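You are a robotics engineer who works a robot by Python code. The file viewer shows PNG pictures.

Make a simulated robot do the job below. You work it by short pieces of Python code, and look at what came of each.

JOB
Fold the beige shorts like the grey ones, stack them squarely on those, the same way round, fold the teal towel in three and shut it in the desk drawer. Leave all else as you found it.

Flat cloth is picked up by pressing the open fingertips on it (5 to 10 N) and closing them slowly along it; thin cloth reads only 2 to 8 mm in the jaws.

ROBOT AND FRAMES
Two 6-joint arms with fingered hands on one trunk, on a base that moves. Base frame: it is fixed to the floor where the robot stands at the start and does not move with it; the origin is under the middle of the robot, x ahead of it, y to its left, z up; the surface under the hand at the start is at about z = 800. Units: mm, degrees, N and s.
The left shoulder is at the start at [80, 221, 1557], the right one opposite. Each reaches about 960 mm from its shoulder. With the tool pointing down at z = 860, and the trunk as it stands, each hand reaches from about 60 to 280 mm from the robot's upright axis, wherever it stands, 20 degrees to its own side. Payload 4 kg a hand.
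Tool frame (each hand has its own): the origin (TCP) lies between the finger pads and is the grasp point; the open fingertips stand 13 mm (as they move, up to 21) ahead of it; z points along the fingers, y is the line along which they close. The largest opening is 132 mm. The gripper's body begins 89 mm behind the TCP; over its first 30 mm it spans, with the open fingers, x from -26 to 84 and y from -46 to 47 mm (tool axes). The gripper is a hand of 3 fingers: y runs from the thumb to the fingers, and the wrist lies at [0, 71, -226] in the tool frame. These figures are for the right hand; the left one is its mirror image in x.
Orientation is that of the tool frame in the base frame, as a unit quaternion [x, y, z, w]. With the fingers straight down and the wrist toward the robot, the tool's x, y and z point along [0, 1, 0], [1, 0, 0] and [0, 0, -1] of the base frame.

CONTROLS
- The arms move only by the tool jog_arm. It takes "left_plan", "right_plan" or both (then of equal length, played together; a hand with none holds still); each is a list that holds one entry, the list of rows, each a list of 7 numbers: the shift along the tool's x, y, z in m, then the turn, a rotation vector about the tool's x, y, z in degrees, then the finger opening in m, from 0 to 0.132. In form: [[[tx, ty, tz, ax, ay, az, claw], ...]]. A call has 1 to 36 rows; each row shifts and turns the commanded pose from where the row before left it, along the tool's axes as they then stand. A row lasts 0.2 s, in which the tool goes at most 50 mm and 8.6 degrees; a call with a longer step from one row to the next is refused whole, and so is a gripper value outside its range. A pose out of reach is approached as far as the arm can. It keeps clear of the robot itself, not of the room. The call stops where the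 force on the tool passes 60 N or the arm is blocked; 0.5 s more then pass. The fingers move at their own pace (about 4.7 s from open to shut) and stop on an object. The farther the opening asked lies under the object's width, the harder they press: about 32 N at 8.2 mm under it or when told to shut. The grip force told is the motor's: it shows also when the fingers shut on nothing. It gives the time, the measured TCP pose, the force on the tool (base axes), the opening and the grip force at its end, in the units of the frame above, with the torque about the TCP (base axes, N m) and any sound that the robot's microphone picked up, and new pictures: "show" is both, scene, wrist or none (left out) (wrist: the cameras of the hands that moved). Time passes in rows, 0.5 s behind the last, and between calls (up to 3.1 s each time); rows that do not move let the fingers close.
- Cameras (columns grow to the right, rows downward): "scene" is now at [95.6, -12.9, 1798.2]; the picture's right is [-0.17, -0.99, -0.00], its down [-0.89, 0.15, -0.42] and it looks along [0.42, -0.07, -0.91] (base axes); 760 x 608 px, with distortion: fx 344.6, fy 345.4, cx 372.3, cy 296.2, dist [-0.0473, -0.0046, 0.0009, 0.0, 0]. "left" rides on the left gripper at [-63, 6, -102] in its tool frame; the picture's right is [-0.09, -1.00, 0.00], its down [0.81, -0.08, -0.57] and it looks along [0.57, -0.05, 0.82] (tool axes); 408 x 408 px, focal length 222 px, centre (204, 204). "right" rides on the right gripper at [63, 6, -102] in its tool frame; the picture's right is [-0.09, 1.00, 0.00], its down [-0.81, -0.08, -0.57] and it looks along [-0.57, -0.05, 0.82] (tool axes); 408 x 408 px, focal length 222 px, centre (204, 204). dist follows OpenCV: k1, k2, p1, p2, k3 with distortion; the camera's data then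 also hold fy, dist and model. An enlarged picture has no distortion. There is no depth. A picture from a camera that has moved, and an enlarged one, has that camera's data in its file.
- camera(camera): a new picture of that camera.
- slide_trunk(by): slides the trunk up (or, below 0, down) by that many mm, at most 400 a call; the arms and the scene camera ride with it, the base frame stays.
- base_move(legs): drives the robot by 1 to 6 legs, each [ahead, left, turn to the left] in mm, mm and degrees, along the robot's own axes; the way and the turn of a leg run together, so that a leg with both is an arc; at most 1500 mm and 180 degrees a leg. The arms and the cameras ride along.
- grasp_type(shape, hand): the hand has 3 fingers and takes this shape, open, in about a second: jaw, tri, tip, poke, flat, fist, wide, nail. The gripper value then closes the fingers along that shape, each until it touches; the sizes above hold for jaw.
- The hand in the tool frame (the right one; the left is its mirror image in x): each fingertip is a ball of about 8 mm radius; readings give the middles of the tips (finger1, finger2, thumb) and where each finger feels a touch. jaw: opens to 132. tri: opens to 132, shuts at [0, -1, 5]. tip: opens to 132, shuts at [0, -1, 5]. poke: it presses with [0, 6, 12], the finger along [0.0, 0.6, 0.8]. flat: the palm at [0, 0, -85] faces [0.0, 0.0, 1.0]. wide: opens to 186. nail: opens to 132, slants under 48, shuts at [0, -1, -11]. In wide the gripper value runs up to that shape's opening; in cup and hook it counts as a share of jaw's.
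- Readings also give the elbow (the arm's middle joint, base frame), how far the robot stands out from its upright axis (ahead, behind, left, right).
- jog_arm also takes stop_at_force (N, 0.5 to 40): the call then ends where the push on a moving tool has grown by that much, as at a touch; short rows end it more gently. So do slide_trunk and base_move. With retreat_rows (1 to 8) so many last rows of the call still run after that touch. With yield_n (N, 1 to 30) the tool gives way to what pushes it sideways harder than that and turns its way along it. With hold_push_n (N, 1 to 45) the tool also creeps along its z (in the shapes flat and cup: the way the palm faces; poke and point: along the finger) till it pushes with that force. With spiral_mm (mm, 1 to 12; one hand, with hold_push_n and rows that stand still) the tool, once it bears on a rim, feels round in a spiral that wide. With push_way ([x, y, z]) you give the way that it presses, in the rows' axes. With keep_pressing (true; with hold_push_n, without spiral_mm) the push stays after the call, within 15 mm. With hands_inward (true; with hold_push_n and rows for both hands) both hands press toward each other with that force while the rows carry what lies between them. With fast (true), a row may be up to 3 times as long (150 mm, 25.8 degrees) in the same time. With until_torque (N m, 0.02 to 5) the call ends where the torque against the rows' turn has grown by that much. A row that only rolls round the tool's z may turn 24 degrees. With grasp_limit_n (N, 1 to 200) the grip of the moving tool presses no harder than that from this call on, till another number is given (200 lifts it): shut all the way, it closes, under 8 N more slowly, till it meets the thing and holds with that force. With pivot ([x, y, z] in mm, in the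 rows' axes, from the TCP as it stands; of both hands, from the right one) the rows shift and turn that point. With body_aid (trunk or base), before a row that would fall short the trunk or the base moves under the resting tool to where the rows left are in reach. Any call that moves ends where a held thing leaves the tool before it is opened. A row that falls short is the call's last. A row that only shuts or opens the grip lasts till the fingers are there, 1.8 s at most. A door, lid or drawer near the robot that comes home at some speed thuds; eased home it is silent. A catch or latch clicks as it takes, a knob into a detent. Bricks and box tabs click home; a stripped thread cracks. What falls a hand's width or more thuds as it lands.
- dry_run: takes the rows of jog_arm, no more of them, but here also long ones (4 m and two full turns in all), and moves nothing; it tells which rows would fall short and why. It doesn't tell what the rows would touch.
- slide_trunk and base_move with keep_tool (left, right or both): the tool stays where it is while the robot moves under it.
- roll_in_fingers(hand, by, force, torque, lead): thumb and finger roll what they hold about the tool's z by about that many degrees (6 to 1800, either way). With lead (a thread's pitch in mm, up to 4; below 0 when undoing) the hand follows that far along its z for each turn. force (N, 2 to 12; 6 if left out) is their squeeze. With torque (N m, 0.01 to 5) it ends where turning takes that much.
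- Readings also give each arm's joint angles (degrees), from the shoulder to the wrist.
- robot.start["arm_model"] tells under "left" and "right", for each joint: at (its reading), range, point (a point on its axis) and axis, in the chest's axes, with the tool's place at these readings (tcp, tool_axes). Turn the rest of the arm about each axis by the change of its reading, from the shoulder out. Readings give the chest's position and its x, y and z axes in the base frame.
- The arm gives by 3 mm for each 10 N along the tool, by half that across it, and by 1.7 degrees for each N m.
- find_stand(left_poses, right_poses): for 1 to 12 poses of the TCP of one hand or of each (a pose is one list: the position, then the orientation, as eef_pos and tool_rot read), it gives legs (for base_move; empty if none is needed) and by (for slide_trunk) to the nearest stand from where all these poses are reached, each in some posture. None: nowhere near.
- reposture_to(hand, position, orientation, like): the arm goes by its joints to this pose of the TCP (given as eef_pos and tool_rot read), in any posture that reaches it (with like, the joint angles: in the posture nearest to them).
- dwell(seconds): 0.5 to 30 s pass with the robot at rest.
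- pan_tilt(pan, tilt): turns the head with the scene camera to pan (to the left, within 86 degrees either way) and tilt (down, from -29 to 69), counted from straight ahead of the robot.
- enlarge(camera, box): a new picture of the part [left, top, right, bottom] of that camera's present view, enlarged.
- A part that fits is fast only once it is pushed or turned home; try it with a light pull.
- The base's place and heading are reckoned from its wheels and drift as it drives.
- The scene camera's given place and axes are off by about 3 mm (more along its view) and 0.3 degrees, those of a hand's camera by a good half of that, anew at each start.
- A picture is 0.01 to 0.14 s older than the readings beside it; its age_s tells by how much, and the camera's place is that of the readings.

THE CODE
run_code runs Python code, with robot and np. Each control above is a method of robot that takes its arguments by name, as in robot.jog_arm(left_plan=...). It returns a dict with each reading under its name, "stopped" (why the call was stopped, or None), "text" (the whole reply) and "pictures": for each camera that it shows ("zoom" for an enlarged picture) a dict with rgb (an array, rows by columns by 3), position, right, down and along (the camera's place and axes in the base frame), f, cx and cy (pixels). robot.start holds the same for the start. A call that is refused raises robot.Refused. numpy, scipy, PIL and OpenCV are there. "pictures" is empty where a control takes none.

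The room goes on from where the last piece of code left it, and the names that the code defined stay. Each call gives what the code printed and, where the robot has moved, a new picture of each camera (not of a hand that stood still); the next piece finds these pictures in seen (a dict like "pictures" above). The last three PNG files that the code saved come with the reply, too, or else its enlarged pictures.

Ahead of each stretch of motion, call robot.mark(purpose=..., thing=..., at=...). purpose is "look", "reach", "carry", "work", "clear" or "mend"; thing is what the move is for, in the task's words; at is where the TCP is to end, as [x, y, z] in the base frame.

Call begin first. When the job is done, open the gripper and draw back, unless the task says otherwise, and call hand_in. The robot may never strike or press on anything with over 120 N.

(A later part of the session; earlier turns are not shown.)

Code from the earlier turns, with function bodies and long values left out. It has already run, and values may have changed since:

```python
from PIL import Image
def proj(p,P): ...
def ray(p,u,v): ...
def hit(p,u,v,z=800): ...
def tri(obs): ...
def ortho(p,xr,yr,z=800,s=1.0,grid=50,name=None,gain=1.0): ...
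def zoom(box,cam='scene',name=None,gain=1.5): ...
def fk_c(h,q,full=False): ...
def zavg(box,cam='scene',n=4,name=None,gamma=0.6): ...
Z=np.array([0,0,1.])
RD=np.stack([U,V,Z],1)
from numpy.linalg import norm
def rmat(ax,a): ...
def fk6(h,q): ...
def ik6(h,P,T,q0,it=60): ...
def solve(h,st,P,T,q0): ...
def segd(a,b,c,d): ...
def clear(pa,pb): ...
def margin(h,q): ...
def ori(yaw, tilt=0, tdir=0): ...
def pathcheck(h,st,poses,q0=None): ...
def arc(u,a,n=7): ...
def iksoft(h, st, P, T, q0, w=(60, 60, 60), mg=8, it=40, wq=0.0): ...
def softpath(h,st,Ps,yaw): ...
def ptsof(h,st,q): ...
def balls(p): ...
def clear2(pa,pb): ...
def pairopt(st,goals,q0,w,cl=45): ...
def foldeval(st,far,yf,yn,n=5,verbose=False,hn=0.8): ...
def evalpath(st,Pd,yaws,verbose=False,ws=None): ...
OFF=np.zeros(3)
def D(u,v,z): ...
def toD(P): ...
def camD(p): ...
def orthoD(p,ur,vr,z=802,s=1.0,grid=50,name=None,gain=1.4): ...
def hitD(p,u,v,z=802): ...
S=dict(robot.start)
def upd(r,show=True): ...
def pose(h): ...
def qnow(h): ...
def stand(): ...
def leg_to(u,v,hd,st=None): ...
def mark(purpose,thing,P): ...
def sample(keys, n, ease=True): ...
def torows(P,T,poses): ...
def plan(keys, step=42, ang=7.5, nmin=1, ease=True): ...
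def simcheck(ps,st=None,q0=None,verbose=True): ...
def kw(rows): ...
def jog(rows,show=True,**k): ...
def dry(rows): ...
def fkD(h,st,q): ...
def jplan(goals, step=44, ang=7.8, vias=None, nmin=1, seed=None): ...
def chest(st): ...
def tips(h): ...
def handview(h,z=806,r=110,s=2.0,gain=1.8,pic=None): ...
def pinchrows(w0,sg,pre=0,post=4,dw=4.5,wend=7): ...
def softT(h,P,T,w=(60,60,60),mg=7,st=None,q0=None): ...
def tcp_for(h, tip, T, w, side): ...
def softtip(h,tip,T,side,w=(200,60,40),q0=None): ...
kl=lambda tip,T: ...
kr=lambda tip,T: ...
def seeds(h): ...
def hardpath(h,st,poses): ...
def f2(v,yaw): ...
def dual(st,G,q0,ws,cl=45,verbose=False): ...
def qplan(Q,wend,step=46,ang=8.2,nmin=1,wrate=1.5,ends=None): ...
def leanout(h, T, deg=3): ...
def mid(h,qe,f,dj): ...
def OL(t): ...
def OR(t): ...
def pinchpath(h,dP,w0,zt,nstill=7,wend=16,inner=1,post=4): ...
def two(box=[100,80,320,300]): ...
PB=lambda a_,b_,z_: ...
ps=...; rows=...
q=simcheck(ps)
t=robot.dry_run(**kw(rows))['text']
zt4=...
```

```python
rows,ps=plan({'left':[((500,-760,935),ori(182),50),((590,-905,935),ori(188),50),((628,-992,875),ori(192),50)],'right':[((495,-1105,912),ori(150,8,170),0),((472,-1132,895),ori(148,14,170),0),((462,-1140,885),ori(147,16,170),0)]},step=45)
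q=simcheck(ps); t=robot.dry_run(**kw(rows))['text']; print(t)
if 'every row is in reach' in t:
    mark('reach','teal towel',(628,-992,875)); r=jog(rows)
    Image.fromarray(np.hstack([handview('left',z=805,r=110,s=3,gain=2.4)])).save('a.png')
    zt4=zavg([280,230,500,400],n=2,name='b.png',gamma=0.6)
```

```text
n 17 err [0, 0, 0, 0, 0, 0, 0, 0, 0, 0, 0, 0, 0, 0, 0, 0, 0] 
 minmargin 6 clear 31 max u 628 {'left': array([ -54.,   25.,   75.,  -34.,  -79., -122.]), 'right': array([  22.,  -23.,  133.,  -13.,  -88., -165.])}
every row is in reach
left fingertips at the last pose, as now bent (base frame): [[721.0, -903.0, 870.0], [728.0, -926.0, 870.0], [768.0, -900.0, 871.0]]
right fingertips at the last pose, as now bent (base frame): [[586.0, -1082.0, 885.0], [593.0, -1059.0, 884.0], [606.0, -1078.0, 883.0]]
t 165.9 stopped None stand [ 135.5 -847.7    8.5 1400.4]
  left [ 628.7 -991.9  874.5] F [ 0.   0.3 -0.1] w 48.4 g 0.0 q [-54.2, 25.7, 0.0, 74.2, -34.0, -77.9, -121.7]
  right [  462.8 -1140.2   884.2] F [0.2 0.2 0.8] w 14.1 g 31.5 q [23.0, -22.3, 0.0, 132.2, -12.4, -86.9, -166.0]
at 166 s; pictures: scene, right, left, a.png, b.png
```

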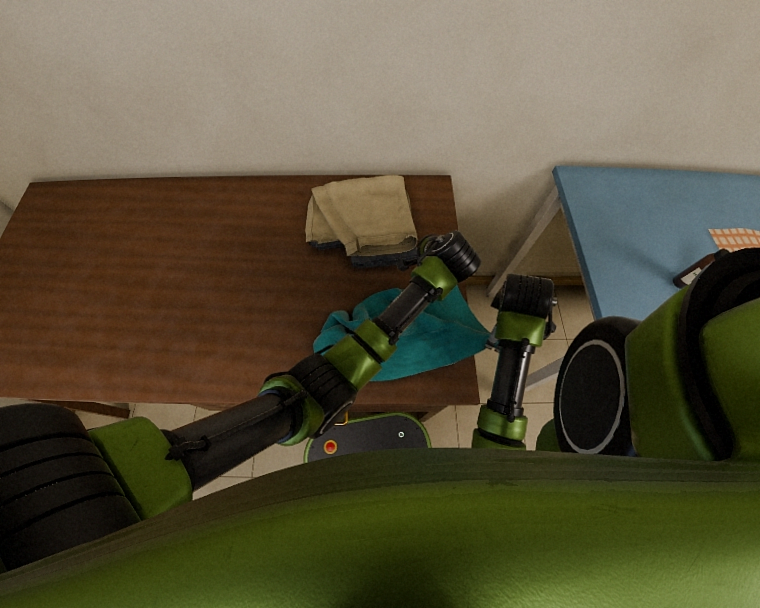

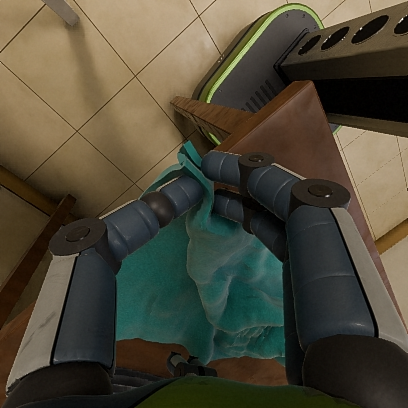

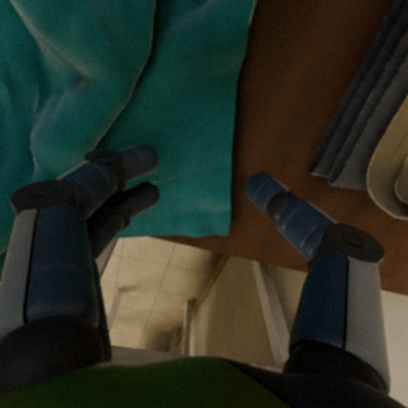

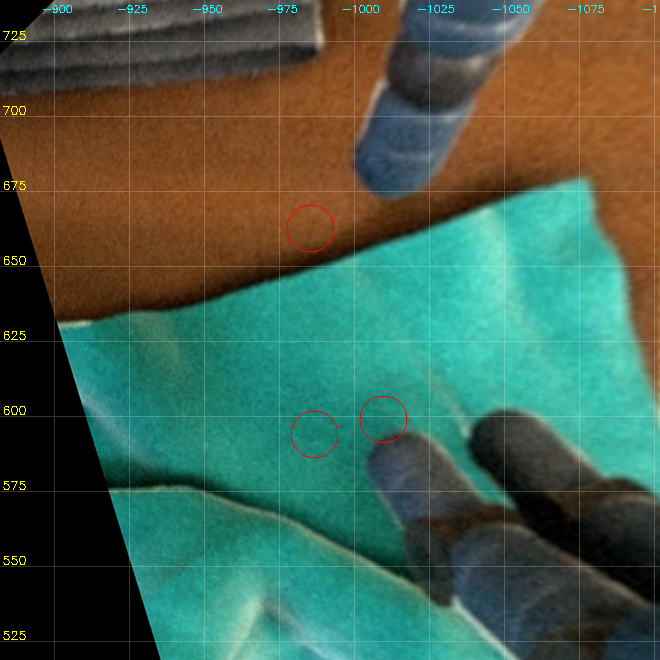

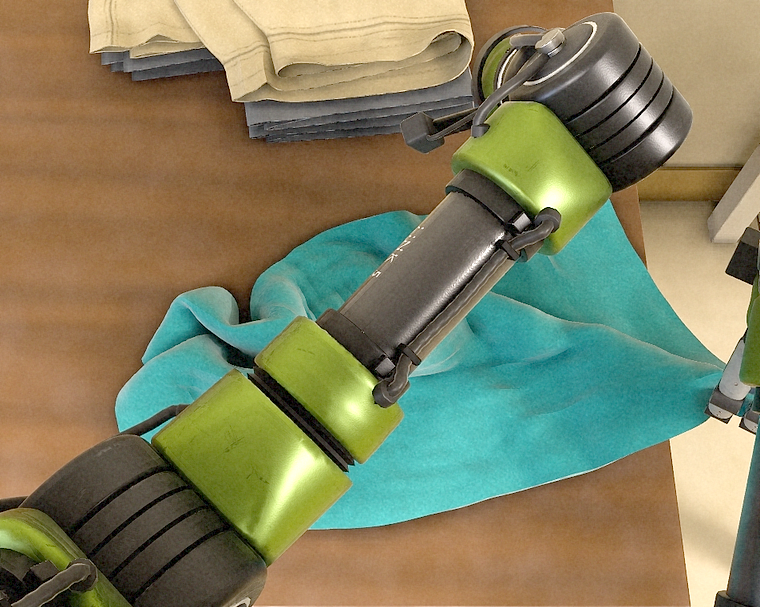

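```python
st=stand(); TLp=ori(174,2.5,174); PLp=np.array([651,-1057,818.])
qL,e,pL=solve('left',st,PLp,TLp,qnow('left')); print(np.round(qL),e)
res=[]
for yw in (110,125,140):
  for tl in (10,20,30,40):
    for td in (90,120,150):
        qR,e,pR=solve('right',st,(468,-1142,886),ori(yw,tl,td),qnow('right'))
        if e<1: res.append((round(clear2(pL,pR)[0]),yw,tl,td,np.round(qR).tolist()))
for r_ in sorted(res,reverse=True)[:25]: print(r_)
```

```text
[ -55.   37.   47.  -28.  -57. -130.] 0.02580984214528689
(115, 125, 40, 90, [54.0, -18.0, 126.0, 19.0, -95.0, -159.0])
(115, 110, 40, 90, [51.0, -17.0, 126.0, 10.0, -100.0, -145.0])
(100, 125, 30, 90, [47.0, -22.0, 131.0, 10.0, -89.0, -156.0])
(94, 110, 30, 90, [44.0, -20.0, 130.0, 1.0, -95.0, -141.0])
(86, 140, 20, 90, [44.0, -27.0, 134.0, 11.0, -79.0, -169.0])
(85, 140, 40, 120, [44.0, -11.0, 120.0, 13.0, -105.0, -167.0])
(80, 125, 20, 90, [39.0, -26.0, 135.0, -1.0, -83.0, -151.0])
(79, 125, 40, 120, [41.0, -10.0, 120.0, 3.0, -109.0, -155.0])
(73, 110, 20, 90, [35.0, -24.0, 134.0, -10.0, -90.0, -136.0])
(71, 140, 30, 120, [41.0, -16.0, 127.0, 7.0, -98.0, -167.0])
(71, 110, 40, 120, [38.0, -8.0, 119.0, -6.0, -114.0, -144.0])
(67, 140, 10, 90, [33.0, -30.0, 137.0, -3.0, -72.0, -162.0])
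(64, 125, 30, 120, [37.0, -15.0, 126.0, -2.0, -102.0, -153.0])
(60, 140, 20, 120, [36.0, -21.0, 132.0, 1.0, -89.0, -165.0])
(60, 125, 10, 90, [28.0, -29.0, 136.0, -14.0, -78.0, -144.0])
(56, 110, 30, 120, [34.0, -13.0, 125.0, -11.0, -107.0, -141.0])
(53, 140, 10, 120, [30.0, -27.0, 136.0, -7.0, -79.0, -160.0])
(53, 125, 20, 120, [32.0, -20.0, 131.0, -9.0, -93.0, -150.0])
(50, 110, 10, 90, [25.0, -26.0, 135.0, -23.0, -88.0, -128.0])
(46, 125, 10, 120, [25.0, -26.0, 135.0, -18.0, -85.0, -143.0])
(45, 110, 20, 120, [29.0, -18.0, 130.0, -18.0, -100.0, -136.0])
(37, 140, 10, 150, [24.0, -25.0, 135.0, -13.0, -82.0, -158.0])
(35, 110, 10, 120, [22.0, -23.0, 133.0, -26.0, -93.0, -129.0])
(29, 140, 20, 150, [27.0, -19.0, 130.0, -10.0, -94.0, -162.0])
(29, 125, 10, 150, [20.0, -24.0, 134.0, -23.0, -89.0, -142.0])
at 166 s; pictures: none, as the robot has not moved
```

```python
rows,ps=plan({'left':[((640,-1020,868),ori(184),50),((650,-1052,850),ori(176,2,174),50),((651,-1057,830),TLp,50)],'right':[((465,-1141,885),ori(143,22,135),0),((467,-1141,885),ori(139,28,118),0),((467,-1141,885),ori(139,28,115),0)]},step=25,ang=6)
q=simcheck(ps); t=robot.dry_run(**kw(rows))['text']; print(t)
if 'every row is in reach' in t:
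    mark('reach','teal towel',(651,-1057,830)); r=jog(rows)
    Image.fromarray(np.hstack([handview('left',z=805,r=110,s=3,gain=2.4)])).save('a.png')
```

```text
n 7 err [0, 0, 0, 0, 0, 0, 0] 
 minmargin 5 clear 39 max u 658 {'left': array([ -55.,   36.,   50.,  -27.,  -59., -131.]), 'right': array([  41.,  -18.,  129.,    8.,  -95., -166.])}
every row is in reach
left fingertips at the last pose, as now bent (base frame): [[742.0, -958.0, 826.0], [743.0, -982.0, 826.0], [809.0, -968.0, 825.0]]
right fingertips at the last pose, as now bent (base frame): [[588.0, -1079.0, 885.0], [601.0, -1059.0, 890.0], [609.0, -1078.0, 882.0]]
t 168.3 stopped None stand [ 135.5 -847.7    8.5 1400.4]
  left [  650.6 -1057.1   830.1] F [-0.4  0.5  0.2] w 48.4 g 0.0 q [-55.0, 37.0, 0.0, 48.6, -27.9, -58.6, -130.1]
  right [  466.6 -1140.9   885.5] F [ 0.2 -1.4 -0.2] w 13.8 g 31.9 q [41.1, -17.3, 0.0, 128.0, 7.3, -94.8, -166.2]
at 168 s; pictures: scene, right, left, a.png
```

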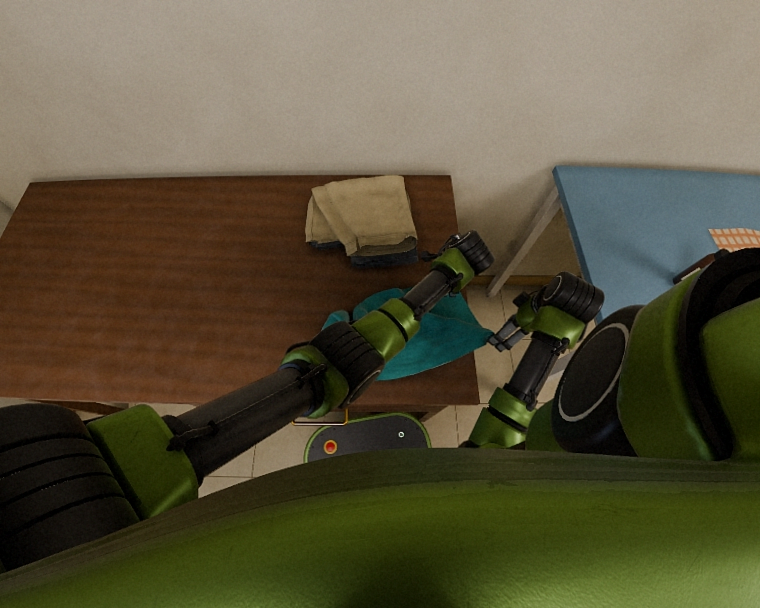

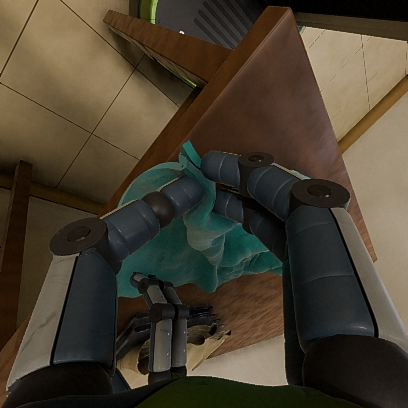

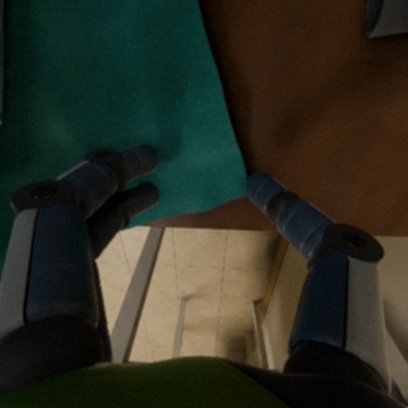

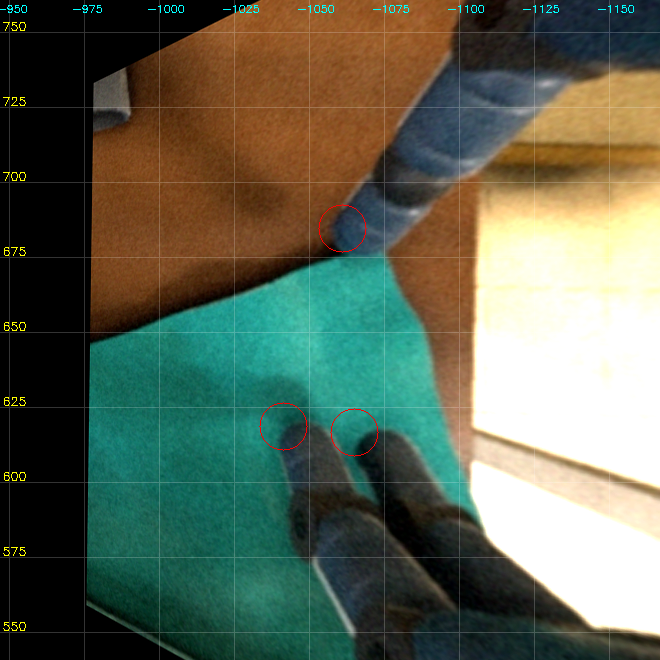

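```python
mark('reach','teal towel',(633,-1051,815)); r=jog({'left':pinchpath('left',(-1,4),50,818,nstill=6,wend=12,inner=1,post=3)},hold_push_n=7)
print(S['left_fingertips']); two([90,70,330,310])
```

```text
t 172.7 stopped None stand [ 135.5 -847.7    8.5 1400.5]
  left [  632.1 -1052.2   812.8] F [1.4 1.  7.4] w 16.9 g 32.4 q [-56.0, 33.9, 0.0, 50.9, -28.6, -58.3, -128.6]
  right [  465.9 -1139.9   886. ] F [ 0.2 -1.2 -0.2] w 13.8 g 31.6 q [41.0, -17.4, 0.0, 128.1, 7.2, -94.8, -166.1]
[[-11.5, 10.3, 2.6], [11.9, 11.1, 2.2], [-0.1, -8.5, 0.2]]
at 173 s; pictures: scene, left, d.png
```

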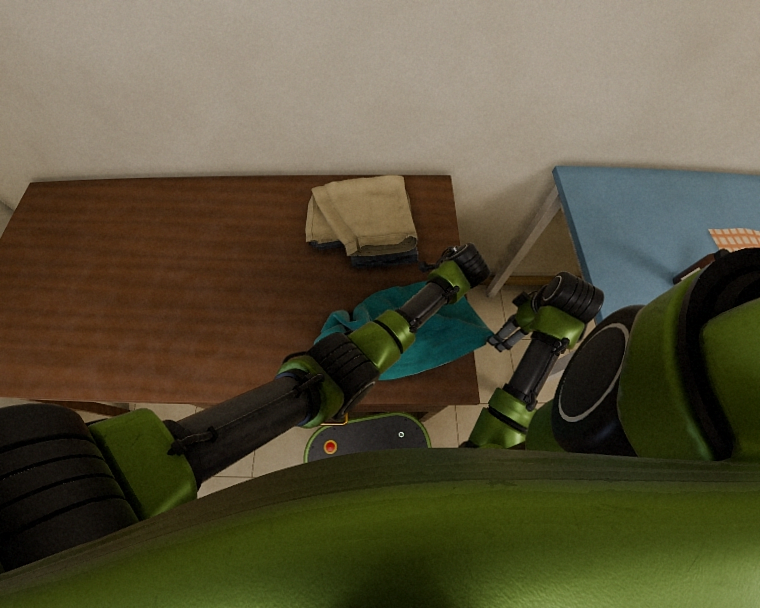

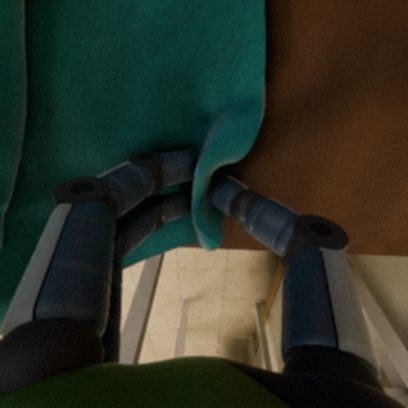

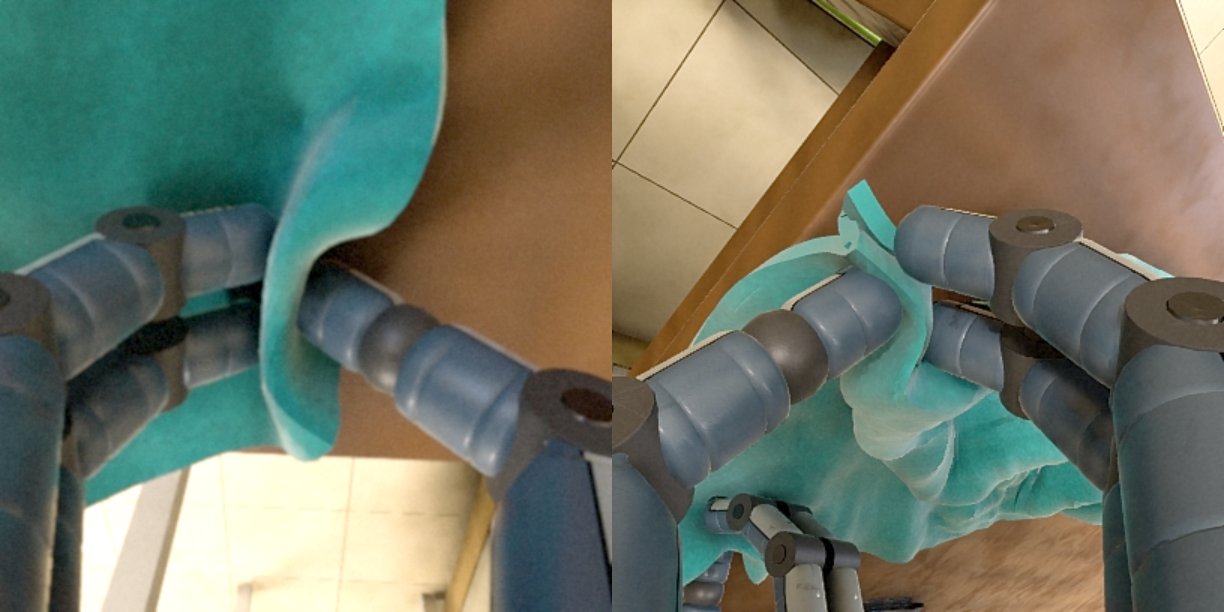

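```python
def pair(M,ang,d=194): 
    e=np.array([np.cos(np.radians(ang)),np.sin(np.radians(ang)),0]); return np.array(M)+e*d/2,np.array(M)-e*d/2
Ks=[pair((560,-1060,935),46),pair((600,-945,1045),74),pair((645,-790,1135),98.5)]
TLs=[ori(180,0,0),ori(186,6,8),ori(190,16,8.5)]; TRs=[ori(148,14,110),ori(168,6,60),ori(183,16,8.5)]
rows,ps=plan({'left':[(k[0],T,0) for k,T in zip(Ks,TLs)],'right':[(k[1],T,0) for k,T in zip(Ks,TRs)]},step=34,ang=6)
print([round(norm(a[0]-b_[0])) for a,b_ in zip(ps['left'],ps['right'])])
q=simcheck(ps); t=robot.dry_run(**kw(rows))['text']; print(t)
if 'every row is in reach' in t:
    mark('work','teal towel',Ks[-1][1]+[0,0,180]); r=jog(rows)
    if not r['stopped']: r=upd(robot.slide_trunk(by=180))
    zt5=zavg([250,100,510,360],n=2,name='a.png',gamma=0.6)
```

```text
[199, 197, 194, 192, 191, 190, 191, 194, 196, 196, 195, 193, 193, 194, 195, 196, 196, 195, 195, 195, 194, 194]
n 22 err [0, 0, 0, 0, 0, 0, 0, 0, 0, 0, 0, 0, 0, 1, 0, 0, 0, 0, 0, 0, 0, 0] 
 minmargin 0 clear 64 max u 659 {'left': array([ -25.,   16.,  136.,  -21.,  -98., -168.]), 'right': array([ -21.,   15.,  138.,  -21.,  -99., -167.])}
every row is in reach
left fingertips at the last pose, as now bent (base frame): [[698.0, -601.0, 1127.0], [705.0, -624.0, 1127.0], [719.0, -607.0, 1134.0]]
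right fingertips at the last pose, as now bent (base frame): [[758.0, -813.0, 1131.0], [752.0, -790.0, 1130.0], [770.0, -799.0, 1139.0]]
t 178.5 stopped None stand [ 135.5 -847.7    8.5 1400.4]
  left [ 630.  -693.1 1131.5] F [ 0.1 -1.5  0.7] w 14.4 g 32.4 q [-25.0, 15.2, 0.0, 136.1, -21.7, -97.7, -167.0]
  right [ 659.1 -888.1 1136.4] F [ 0.3  0.4 -1.3] w 13.3 g 32.1 q [-20.3, 14.5, 0.0, 138.4, -20.5, -98.4, -166.6]
t 181.5 stopped None stand [ 135.5 -847.7    8.5 1580.1]
  left [ 630.8 -692.5 1310.2] F [ 0.3 -0.3  1.5] w 14.4 g 32.3 q [-24.9, 15.1, 0.0, 136.0, -21.6, -97.5, -166.9]
  right [ 659.3 -887.8 1316.1] F [ 0.5 -0.6 -1.6] w 13.3 g 31.8 q [-20.4, 14.5, 0.0, 138.4, -20.6, -98.4, -166.6]
at 182 s; pictures: scene, right, left, a.png
```

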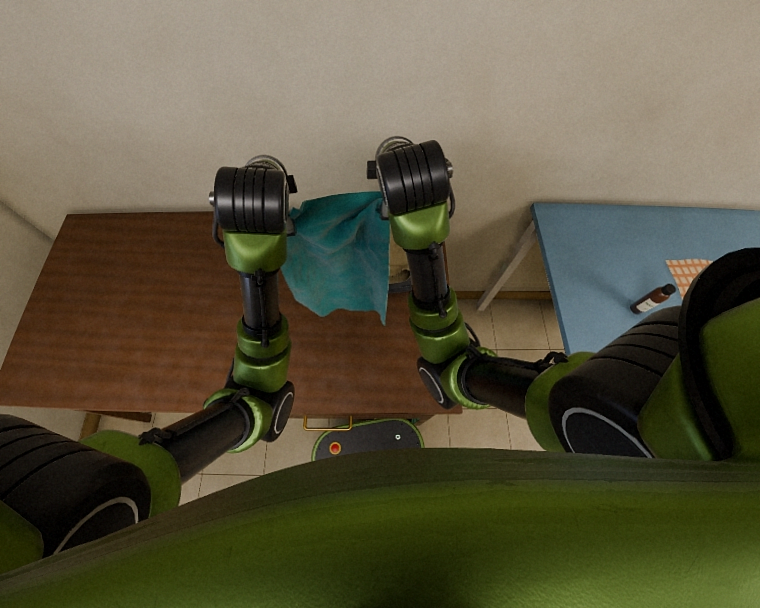

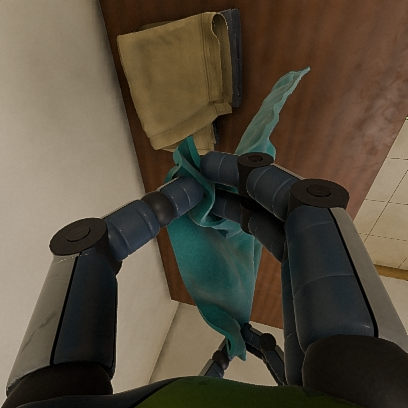

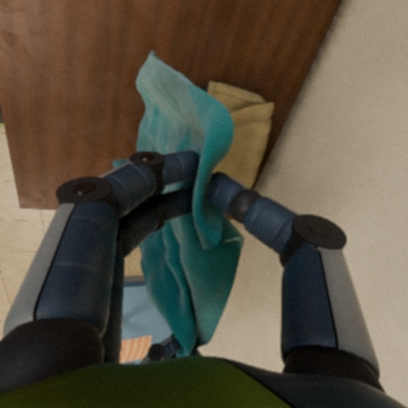

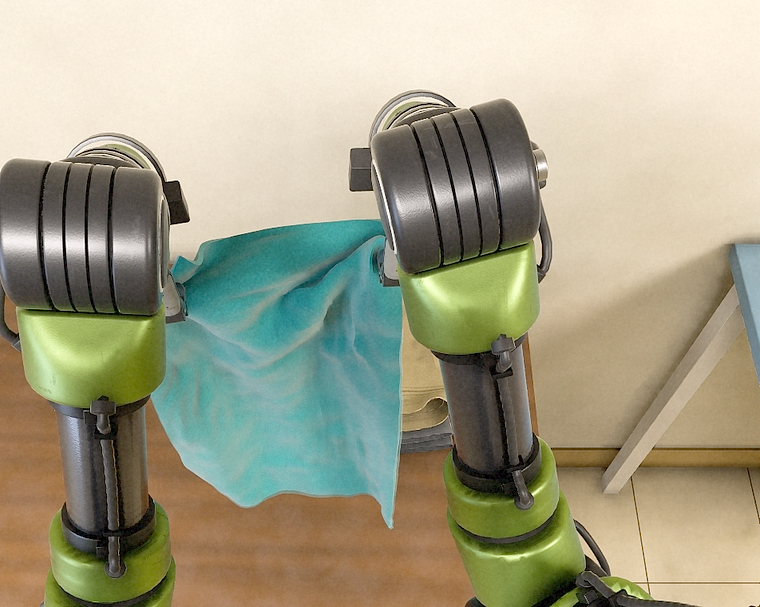

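```python
P8=dict(seen)
X,e=tri([(zt5,390,528),(P8['right'],309,68)]); print(np.round(toD(X),1),e)
for z in (840,860,880): print(z,hitD(P8['left'],152,51,z),hitD(zt5,245,507,z),hitD(zt5,300,495,z))
two([100,40,340,380])
```

```text
[ 574.9 -889.8  878. ] [array([0.7, 0.2]), array([-0.3,  0.6])]
840 [ 637.2 -646.9  840. ] [ 623.5 -697.9  840. ] [ 639.2 -771.3  840. ]
860 [ 635.4 -646.5  860. ] [ 615.4 -700.8  860. ] [ 630.8 -772.8  860. ]
880 [ 633.6 -646.1  880. ] [ 607.4 -703.8  880. ] [ 622.5 -774.3  880. ]
at 185 s; pictures: d.png
```

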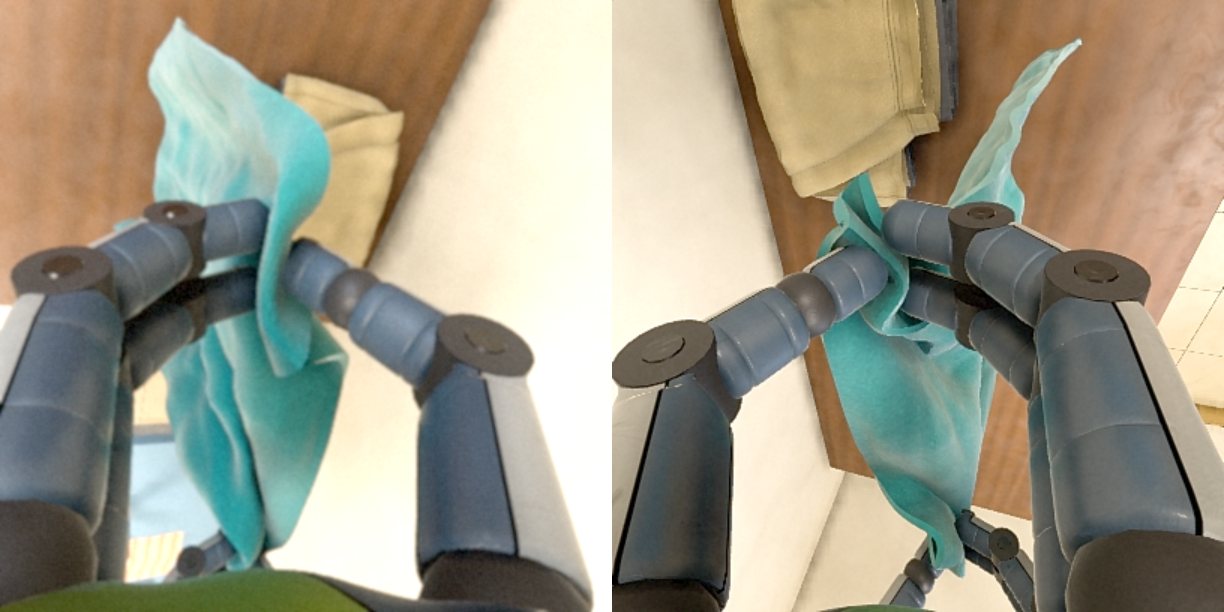

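```python
mark('work','teal towel',(470,-600,1313))
r=upd(robot.base_move(legs=[leg_to(-45,-500,-0.8)]))
P9={h:robot.camera(camera=h)['pictures'][h] for h in ('scene','left','right')}
orthoD(P9['scene'],(250,1100),(-1200,380),z=802,s=0.8,grid=100,name='b.png',gain=1.6)
zd2=zavg([330,330,600,450],n=2,name='a.png',gamma=0.6)
```

```text
t 187.9 stopped None stand [ -46.5 -491.4   -1.7 1580.1]
  left [ 471.9 -426.5 1311. ] F [ 0.3 -0.3  0.7] w 14.2 g 32.0 q [-25.0, 15.2, 0.0, 136.0, -21.7, -97.6, -166.9]
  right [ 466.2 -624.  1315.4] F [ 0.1  0.3 -1.3] w 13.2 g 32.0 q [-20.3, 14.5, 0.0, 138.4, -20.4, -98.4, -166.7]
at 189 s; pictures: scene, right, left, b.png, a.png
```

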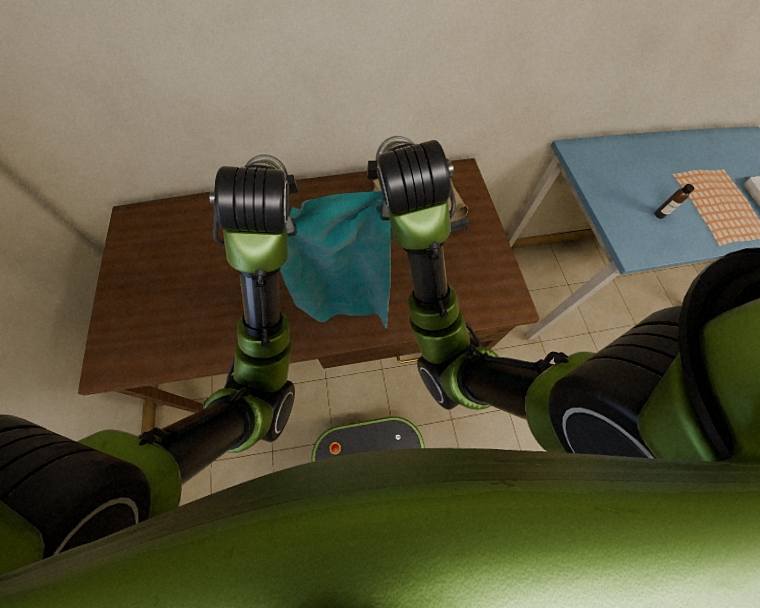

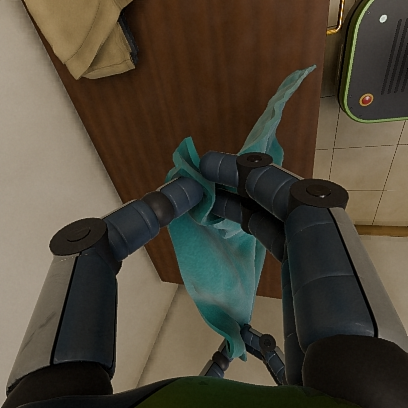

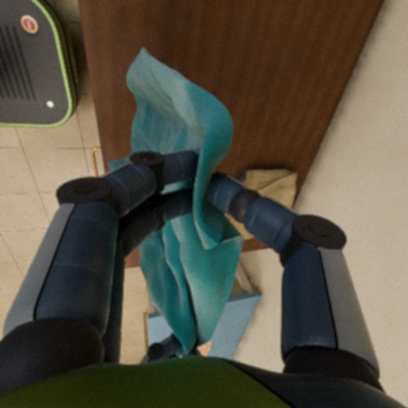

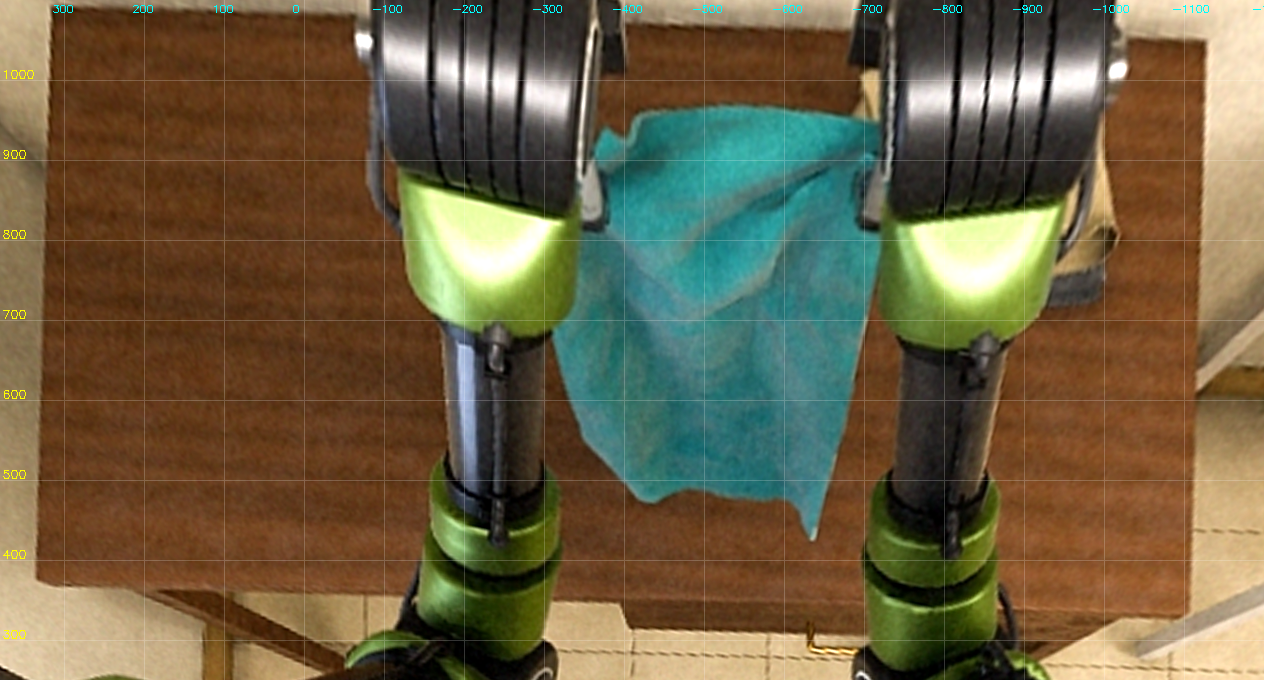

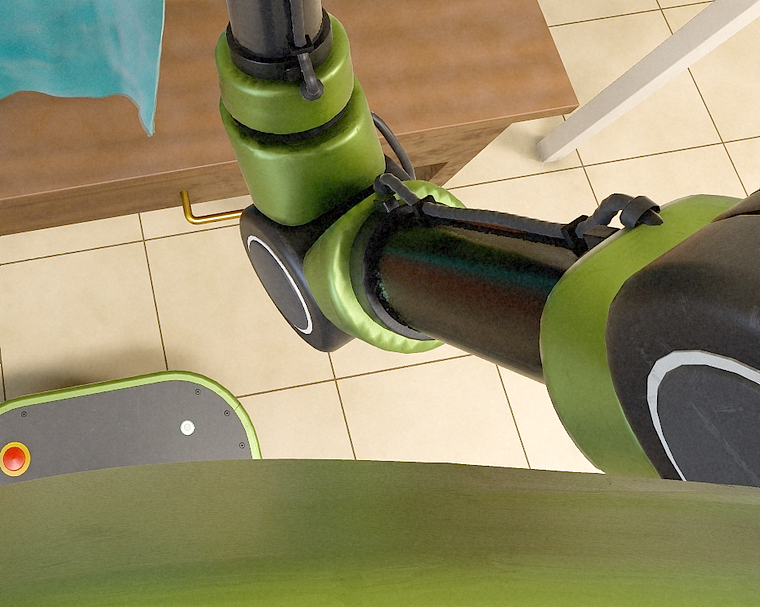

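```python
def register(sc,px,can):
    global RD,OFF
    A=np.array(can,float); B=np.array([hit(sc,u,v,802)[:2] for u,v in px])
    ca,cb=A.mean(0),B.mean(0); H=(A-ca).T@(B-cb); th=np.arctan2(H[0,1]-H[1,0],H[0,0]+H[1,1])
    RD=rmat(Z,th); OFF=np.r_[cb-RD[:2,:2]@ca,0]
    print('angle',np.degrees(th),'res',np.round([toD(np.r_[b_,802])[:2]-a_ for a_,b_ in zip(A,B)],1).tolist(),'stand',np.round(stand(),1))
register(P9['scene'],[(78.5,392.5),(537,318.5),(474.5,157.5),(112.5,206.5)],[(354,329),(354,-1107),(1068,-1107),(1068,329)])
for h in ('left','right'): print(pose(h)[0])
X,e=tri([(P9['scene'],387.5,327),(P9['right'],316,66)]); print(np.round(toD(X),1),e)
vl,vr=-405,-605
K=[(620,1310,24),(742,1268,30),(715,1205,26),(560,1085,12),(392,940,0)]
rows,ps=plan({'left':[((u,vl,z),ori(185,t_,0),0) for u,z,t_ in K],'right':[((u,vr,z),ori(175,t_,0),0) for u,z,t_ in K]},step=36)
q=simcheck(ps); dry(rows)
```

```text
angle 5.306390591985675 res [[-0.5, -0.4], [1.2, 2.4], [-0.2, -6.2], [-0.5, 4.2]] stand [-4.7200e+01 -5.0710e+02  1.0000e-01  1.5801e+03]
[ 468.90822355 -426.42502685 1311.        ]
[ 469.33694268 -624.01145402 1315.4       ]
[ 373.7 -615.8  898.9] [array([-0.1, -0.1]), array([ 0.1, -0.3])]
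n 38 err [0, 0, 0, 0, 0, 0, 0, 0, 0, 0, 0, 0, 0, 0, 0, 0, 0, 0, 0, 0, 0, 0, 0, 0, 0, 0, 0, 0, 0, 0, 0, 0, 0, 0, 0, 0, 0, 0] 
 minmargin 5 clear 78 max u 742 {'left': array([ -23.,  -10.,  101.,  -21.,  -55., -146.]), 'right': array([ -25.,   -9.,  100.,  -23.,  -57., -143.])}
every row is in reach
left fingertips at the last pose, as now bent (base frame): [[456.0, -336.0, 961.0], [460.0, -360.0, 961.0], [476.0, -345.0, 964.0]]
right fingertips at the last pose, as now bent (base frame): [[478.0, -558.0, 960.0], [476.0, -534.0, 960.0], [494.0, -546.0, 964.0]]
at 192 s; pictures: scene
```

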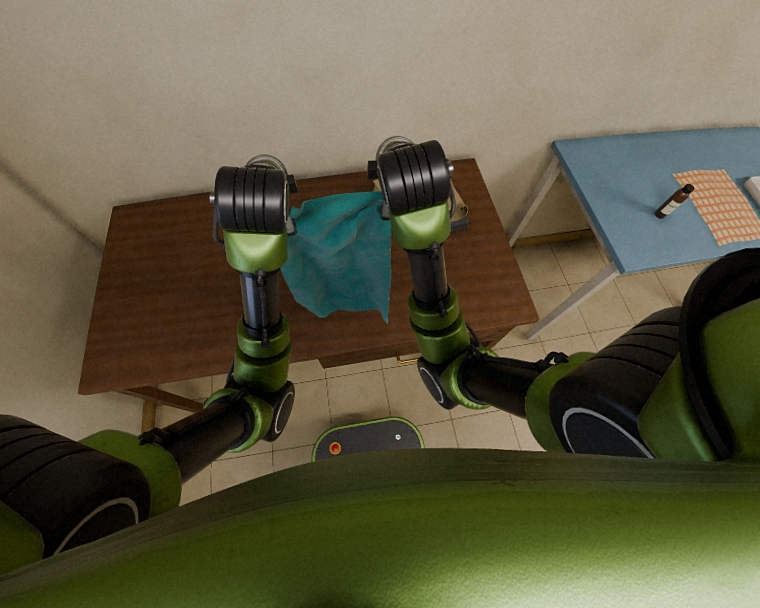

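```python
vl,vr=-408,-606
rows,ps=plan({'left':[((400,-417,1300),ori(186,6,0),0),((338,vl,1276),ori(185,0,0),0)],'right':[((400,-615,1302),ori(175,6,0),0),((338,vr,1278),ori(175,0,0),0)]},step=20)
q=simcheck(ps); t=robot.dry_run(**kw(rows))['text']; print(t)
if 'every row is in reach' in t:
    mark('work','teal towel',(720,vr,945)); r=jog(rows)
    if not r['stopped']:
        r=upd(robot.slide_trunk(by=-75))
        K=[(470,1150,4),(600,1050,10),(720,945,15)]
        rows,ps=plan({'left':[((u,vl,z),ori(185,t_,0),0) for u,z,t_ in K],'right':[((u,vr,z+2),ori(175,t_,0),0) for u,z,t_ in K]},step=28)
        q=simcheck(ps); t=robot.dry_run(**kw(rows))['text']; print(t)
        if 'every row is in reach' in t: r=jog(rows)
    zt6=zavg([270,190,480,380],n=2,name='a.png',gamma=0.6)
    orthoD(zt6,(330,800),(-750,-270),z=805,s=1.8,name='b.png',gain=1.8)
```

```text
n 9 err [0, 0, 0, 0, 0, 0, 7, 13, 16] 
 minmargin 0 clear 75 max u 459 {'left': array([ -28.,    7.,  147.,  -23., -115., -165.]), 'right': array([ -30.,    8.,  147.,  -24., -115., -164.])}
left hand would fall short: row 8 (row 8: joint 3, 5 at its end (1 is at the shoulder); short by 7.0 mm and 1.0 degrees; no clear posture reaches the last pose from here; it does with the base -71.0 mm ahead and 71.0 to the left; it does with the tool turned by [25.0, -17.0, 0.0] degrees about the base axes; with body_aid the robot looks for a place from which the rows are in reach)
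right hand would fall short: row 8 (row 8: joint 3, 5 at its end (1 is at the shoulder); short by 13.0 mm and 2.0 degrees; no clear posture reaches the last pose from here; it does with the base -71.0 mm ahead and 71.0 to the left; it does with the tool turned by [-11.0, -11.0, 0.0] degrees about the base axes; with body_aid the robot looks for a place from which the rows are in reach)
left fingertips at the last pose, as now bent (base frame): [[376.0, -346.0, 1274.0], [380.0, -370.0, 1274.0], [396.0, -355.0, 1276.0]]
right fingertips at the last pose, as now bent (base frame): [[398.0, -565.0, 1276.0], [395.0, -541.0, 1276.0], [413.0, -553.0, 1279.0]]
at 194 s; pictures: scene
```

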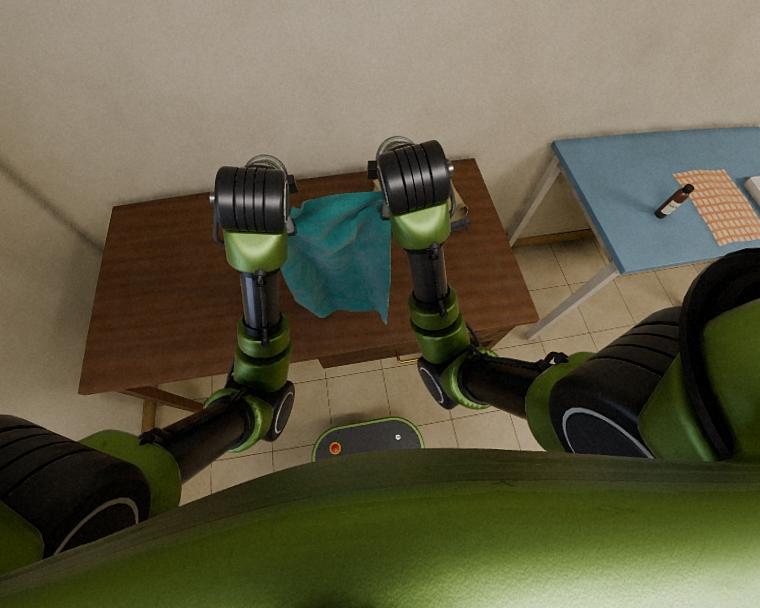

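```python
K=[(415,1288,6),(368,1250,0),(440,1187,2),(565,1112,8)]
rows,ps=plan({'left':[((u,vl,z),ori(185,t_,0),0) for u,z,t_ in K],'right':[((u,vr,z+2),ori(175,t_,0),0) for u,z,t_ in K]},step=27)
q=simcheck(ps); t=robot.dry_run(**kw(rows))['text']; print(t)
if 'every row is in reach' in t:
    mark('work','teal towel',(725,vr,945)); r=jog(rows)
    if not r['stopped']:
        r=upd(robot.slide_trunk(by=-85))
        K=[(650,990,12),(728,945,14)]
        rows,ps=plan({'left':[((u,vl,z),ori(185,t_,0),0) for u,z,t_ in K],'right':[((u,vr,z+2),ori(175,t_,0),0) for u,z,t_ in K]},step=26)
        q=simcheck(ps); t=robot.dry_run(**kw(rows))['text']; print(t)
        if 'every row is in reach' in t: r=jog(rows)
    zt6=zavg([270,190,480,380],n=2,name='a.png',gamma=0.6)
    orthoD(zt6,(330,800),(-750,-270),z=805,s=1.8,name='b.png',gain=1.8)
```

```text
n 22 err [0, 0, 0, 0, 0, 0, 0, 0, 0, 0, 0, 0, 0, 0, 0, 0, 0, 0, 0, 0, 0, 0] 
 minmargin 4 clear 76 max u 565 {'left': array([ -16.,   13.,  101.,  -16.,  -69., -159.]), 'right': array([ -17.,   13.,  101.,  -17.,  -69., -158.])}
every row is in reach
left fingertips at the last pose, as now bent (base frame): [[603.0, -325.0, 1109.0], [607.0, -349.0, 1110.0], [622.0, -334.0, 1114.0]]
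right fingertips at the last pose, as now bent (base frame): [[625.0, -545.0, 1111.0], [623.0, -521.0, 1111.0], [640.0, -533.0, 1116.0]]
t 199.6 stopped None stand [-4.7300e+01 -5.0660e+02  1.0000e-01  1.5801e+03]
  left [ 564.6 -405.1 1112.7] F [-0.2  0.4  1. ] w 13.9 g 31.9 q [-16.5, 12.5, 0.0, 101.7, -16.3, -68.9, -158.7]
  right [ 565.2 -603.  1114.8] F [-0.6 -0.3 -0.4] w 12.8 g 31.6 q [-16.9, 12.7, 0.0, 101.8, -16.9, -69.2, -158.6]
t 201.2 stopped None stand [-4.7300e+01 -5.0660e+02  1.0000e-01  1.4948e+03]
  left [ 565.2 -405.3 1028.1] F [-0.4 -0.7  1. ] w 13.9 g 32.1 q [-16.6, 12.6, 0.0, 101.7, -16.3, -68.9, -158.7]
  right [ 566.  -603.8 1030.5] F [ 0.1 -0.  -0.8] w 12.8 g 31.7 q [-16.8, 12.8, 0.0, 101.8, -16.8, -69.2, -158.8]
n 9 err [0, 0, 0, 0, 0, 0, 0, 0, 0] 
 minmargin 13 clear 76 max u 728 {'left': array([ -12.,   35.,   51.,  -23.,  -35., -150.]), 'right': array([ -13.,   35.,   51.,  -24.,  -36., -149.])}
every row is in reach
left fingertips at the last pose, as now bent (base frame): [[766.0, -313.0, 940.0], [770.0, -336.0, 941.0], [784.0, -322.0, 947.0]]
right fingertips at the last pose, as now bent (base frame): [[787.0, -532.0, 942.0], [785.0, -508.0, 942.0], [801.0, -520.0, 948.0]]
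t 204.4 stopped None stand [-4.730e+01 -5.066e+02  1.000e-01  1.495e+03]
  left [ 727.9 -408.2  944.9] F [-0.7 -1.   1.2] w 13.9 g 31.5 q [-13.0, 34.4, 0.0, 52.2, -24.0, -35.9, -148.7]
  right [ 726.8 -606.   946.2] F [ 0.1 -0.3 -0.4] w 12.6 g 32.2 q [-12.5, 34.0, 0.0, 53.2, -22.7, -36.6, -149.9]
at 204 s; pictures: scene, right, left, a.png, b.png
```

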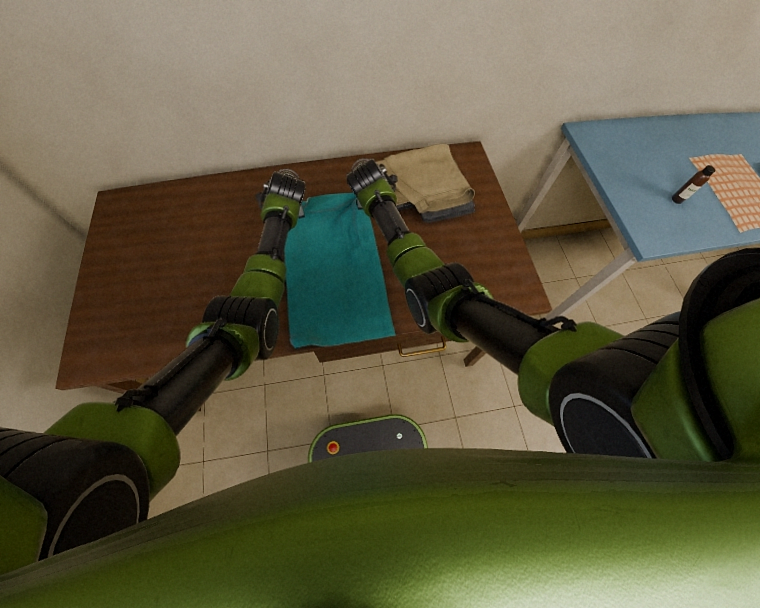

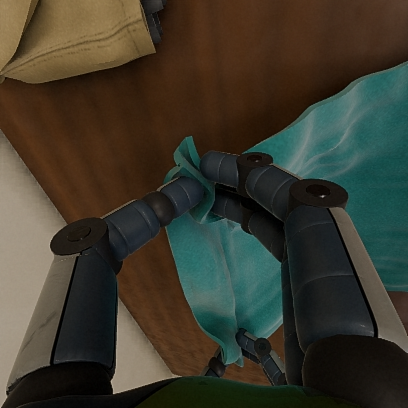

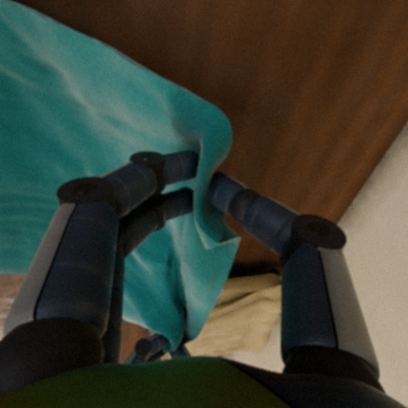

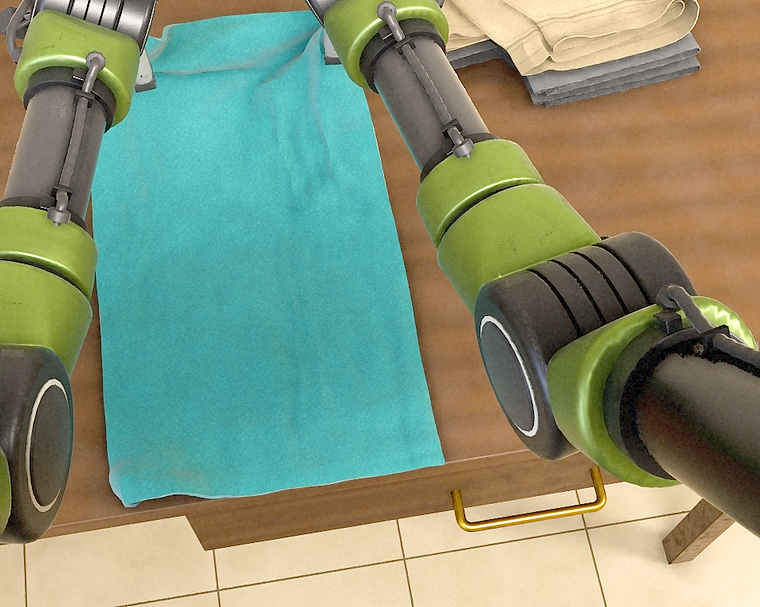

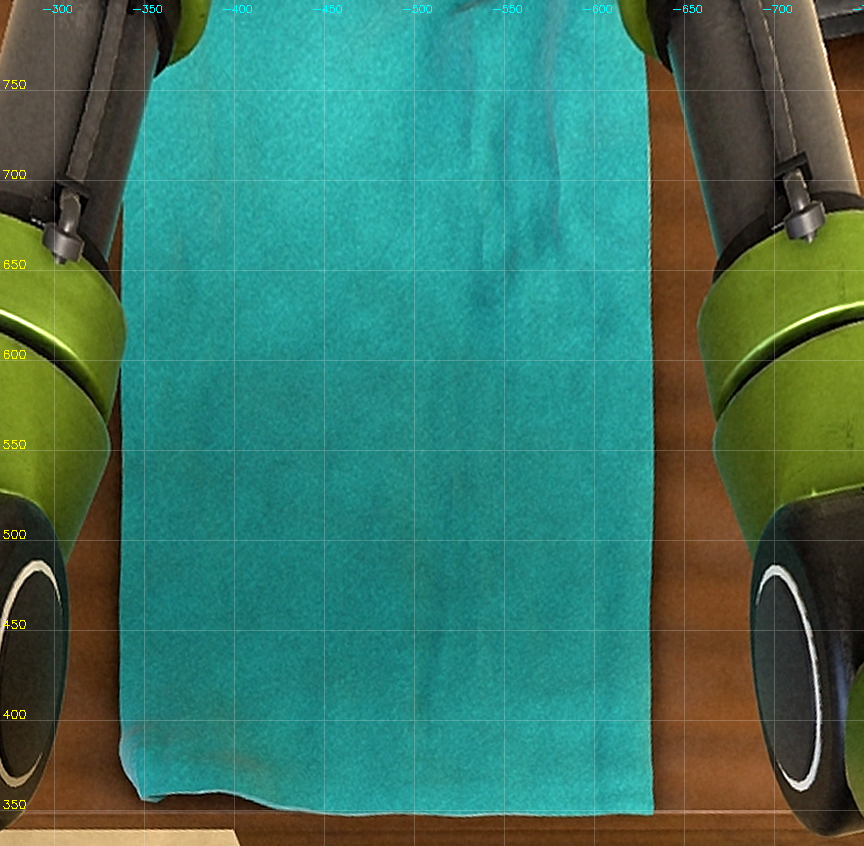

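```python
print(stand(), pose('left'), pose('right'))
r=robot.camera(camera='scene')
sc=r['pictures']['scene']
from PIL import Image
Image.fromarray(sc['rgb']).resize((1520,1216)).save('a.png')
```

```text
(np.float64(-47.321344199512076), np.float64(-506.6269806070147), np.float64(0.09360940801432527), 1495.0) (array([ 727.90372741, -408.199249  ,  944.9       ]), array([[ 0.08467696, -0.96602676,  0.24417637],
       [-0.99622494, -0.08678296,  0.00214042],
       [ 0.01912265, -0.24343584, -0.96972848]])) (array([ 726.8018823 , -606.04523945,  946.2       ]), array([[-8.69843308e-02, -9.67614246e-01,  2.36973409e-01],
       [-9.95963820e-01,  8.97511797e-02,  8.91550205e-04],
       [-2.21313197e-02, -2.35939391e-01, -9.71515727e-01]]))
at 204 s; pictures: a.png
```

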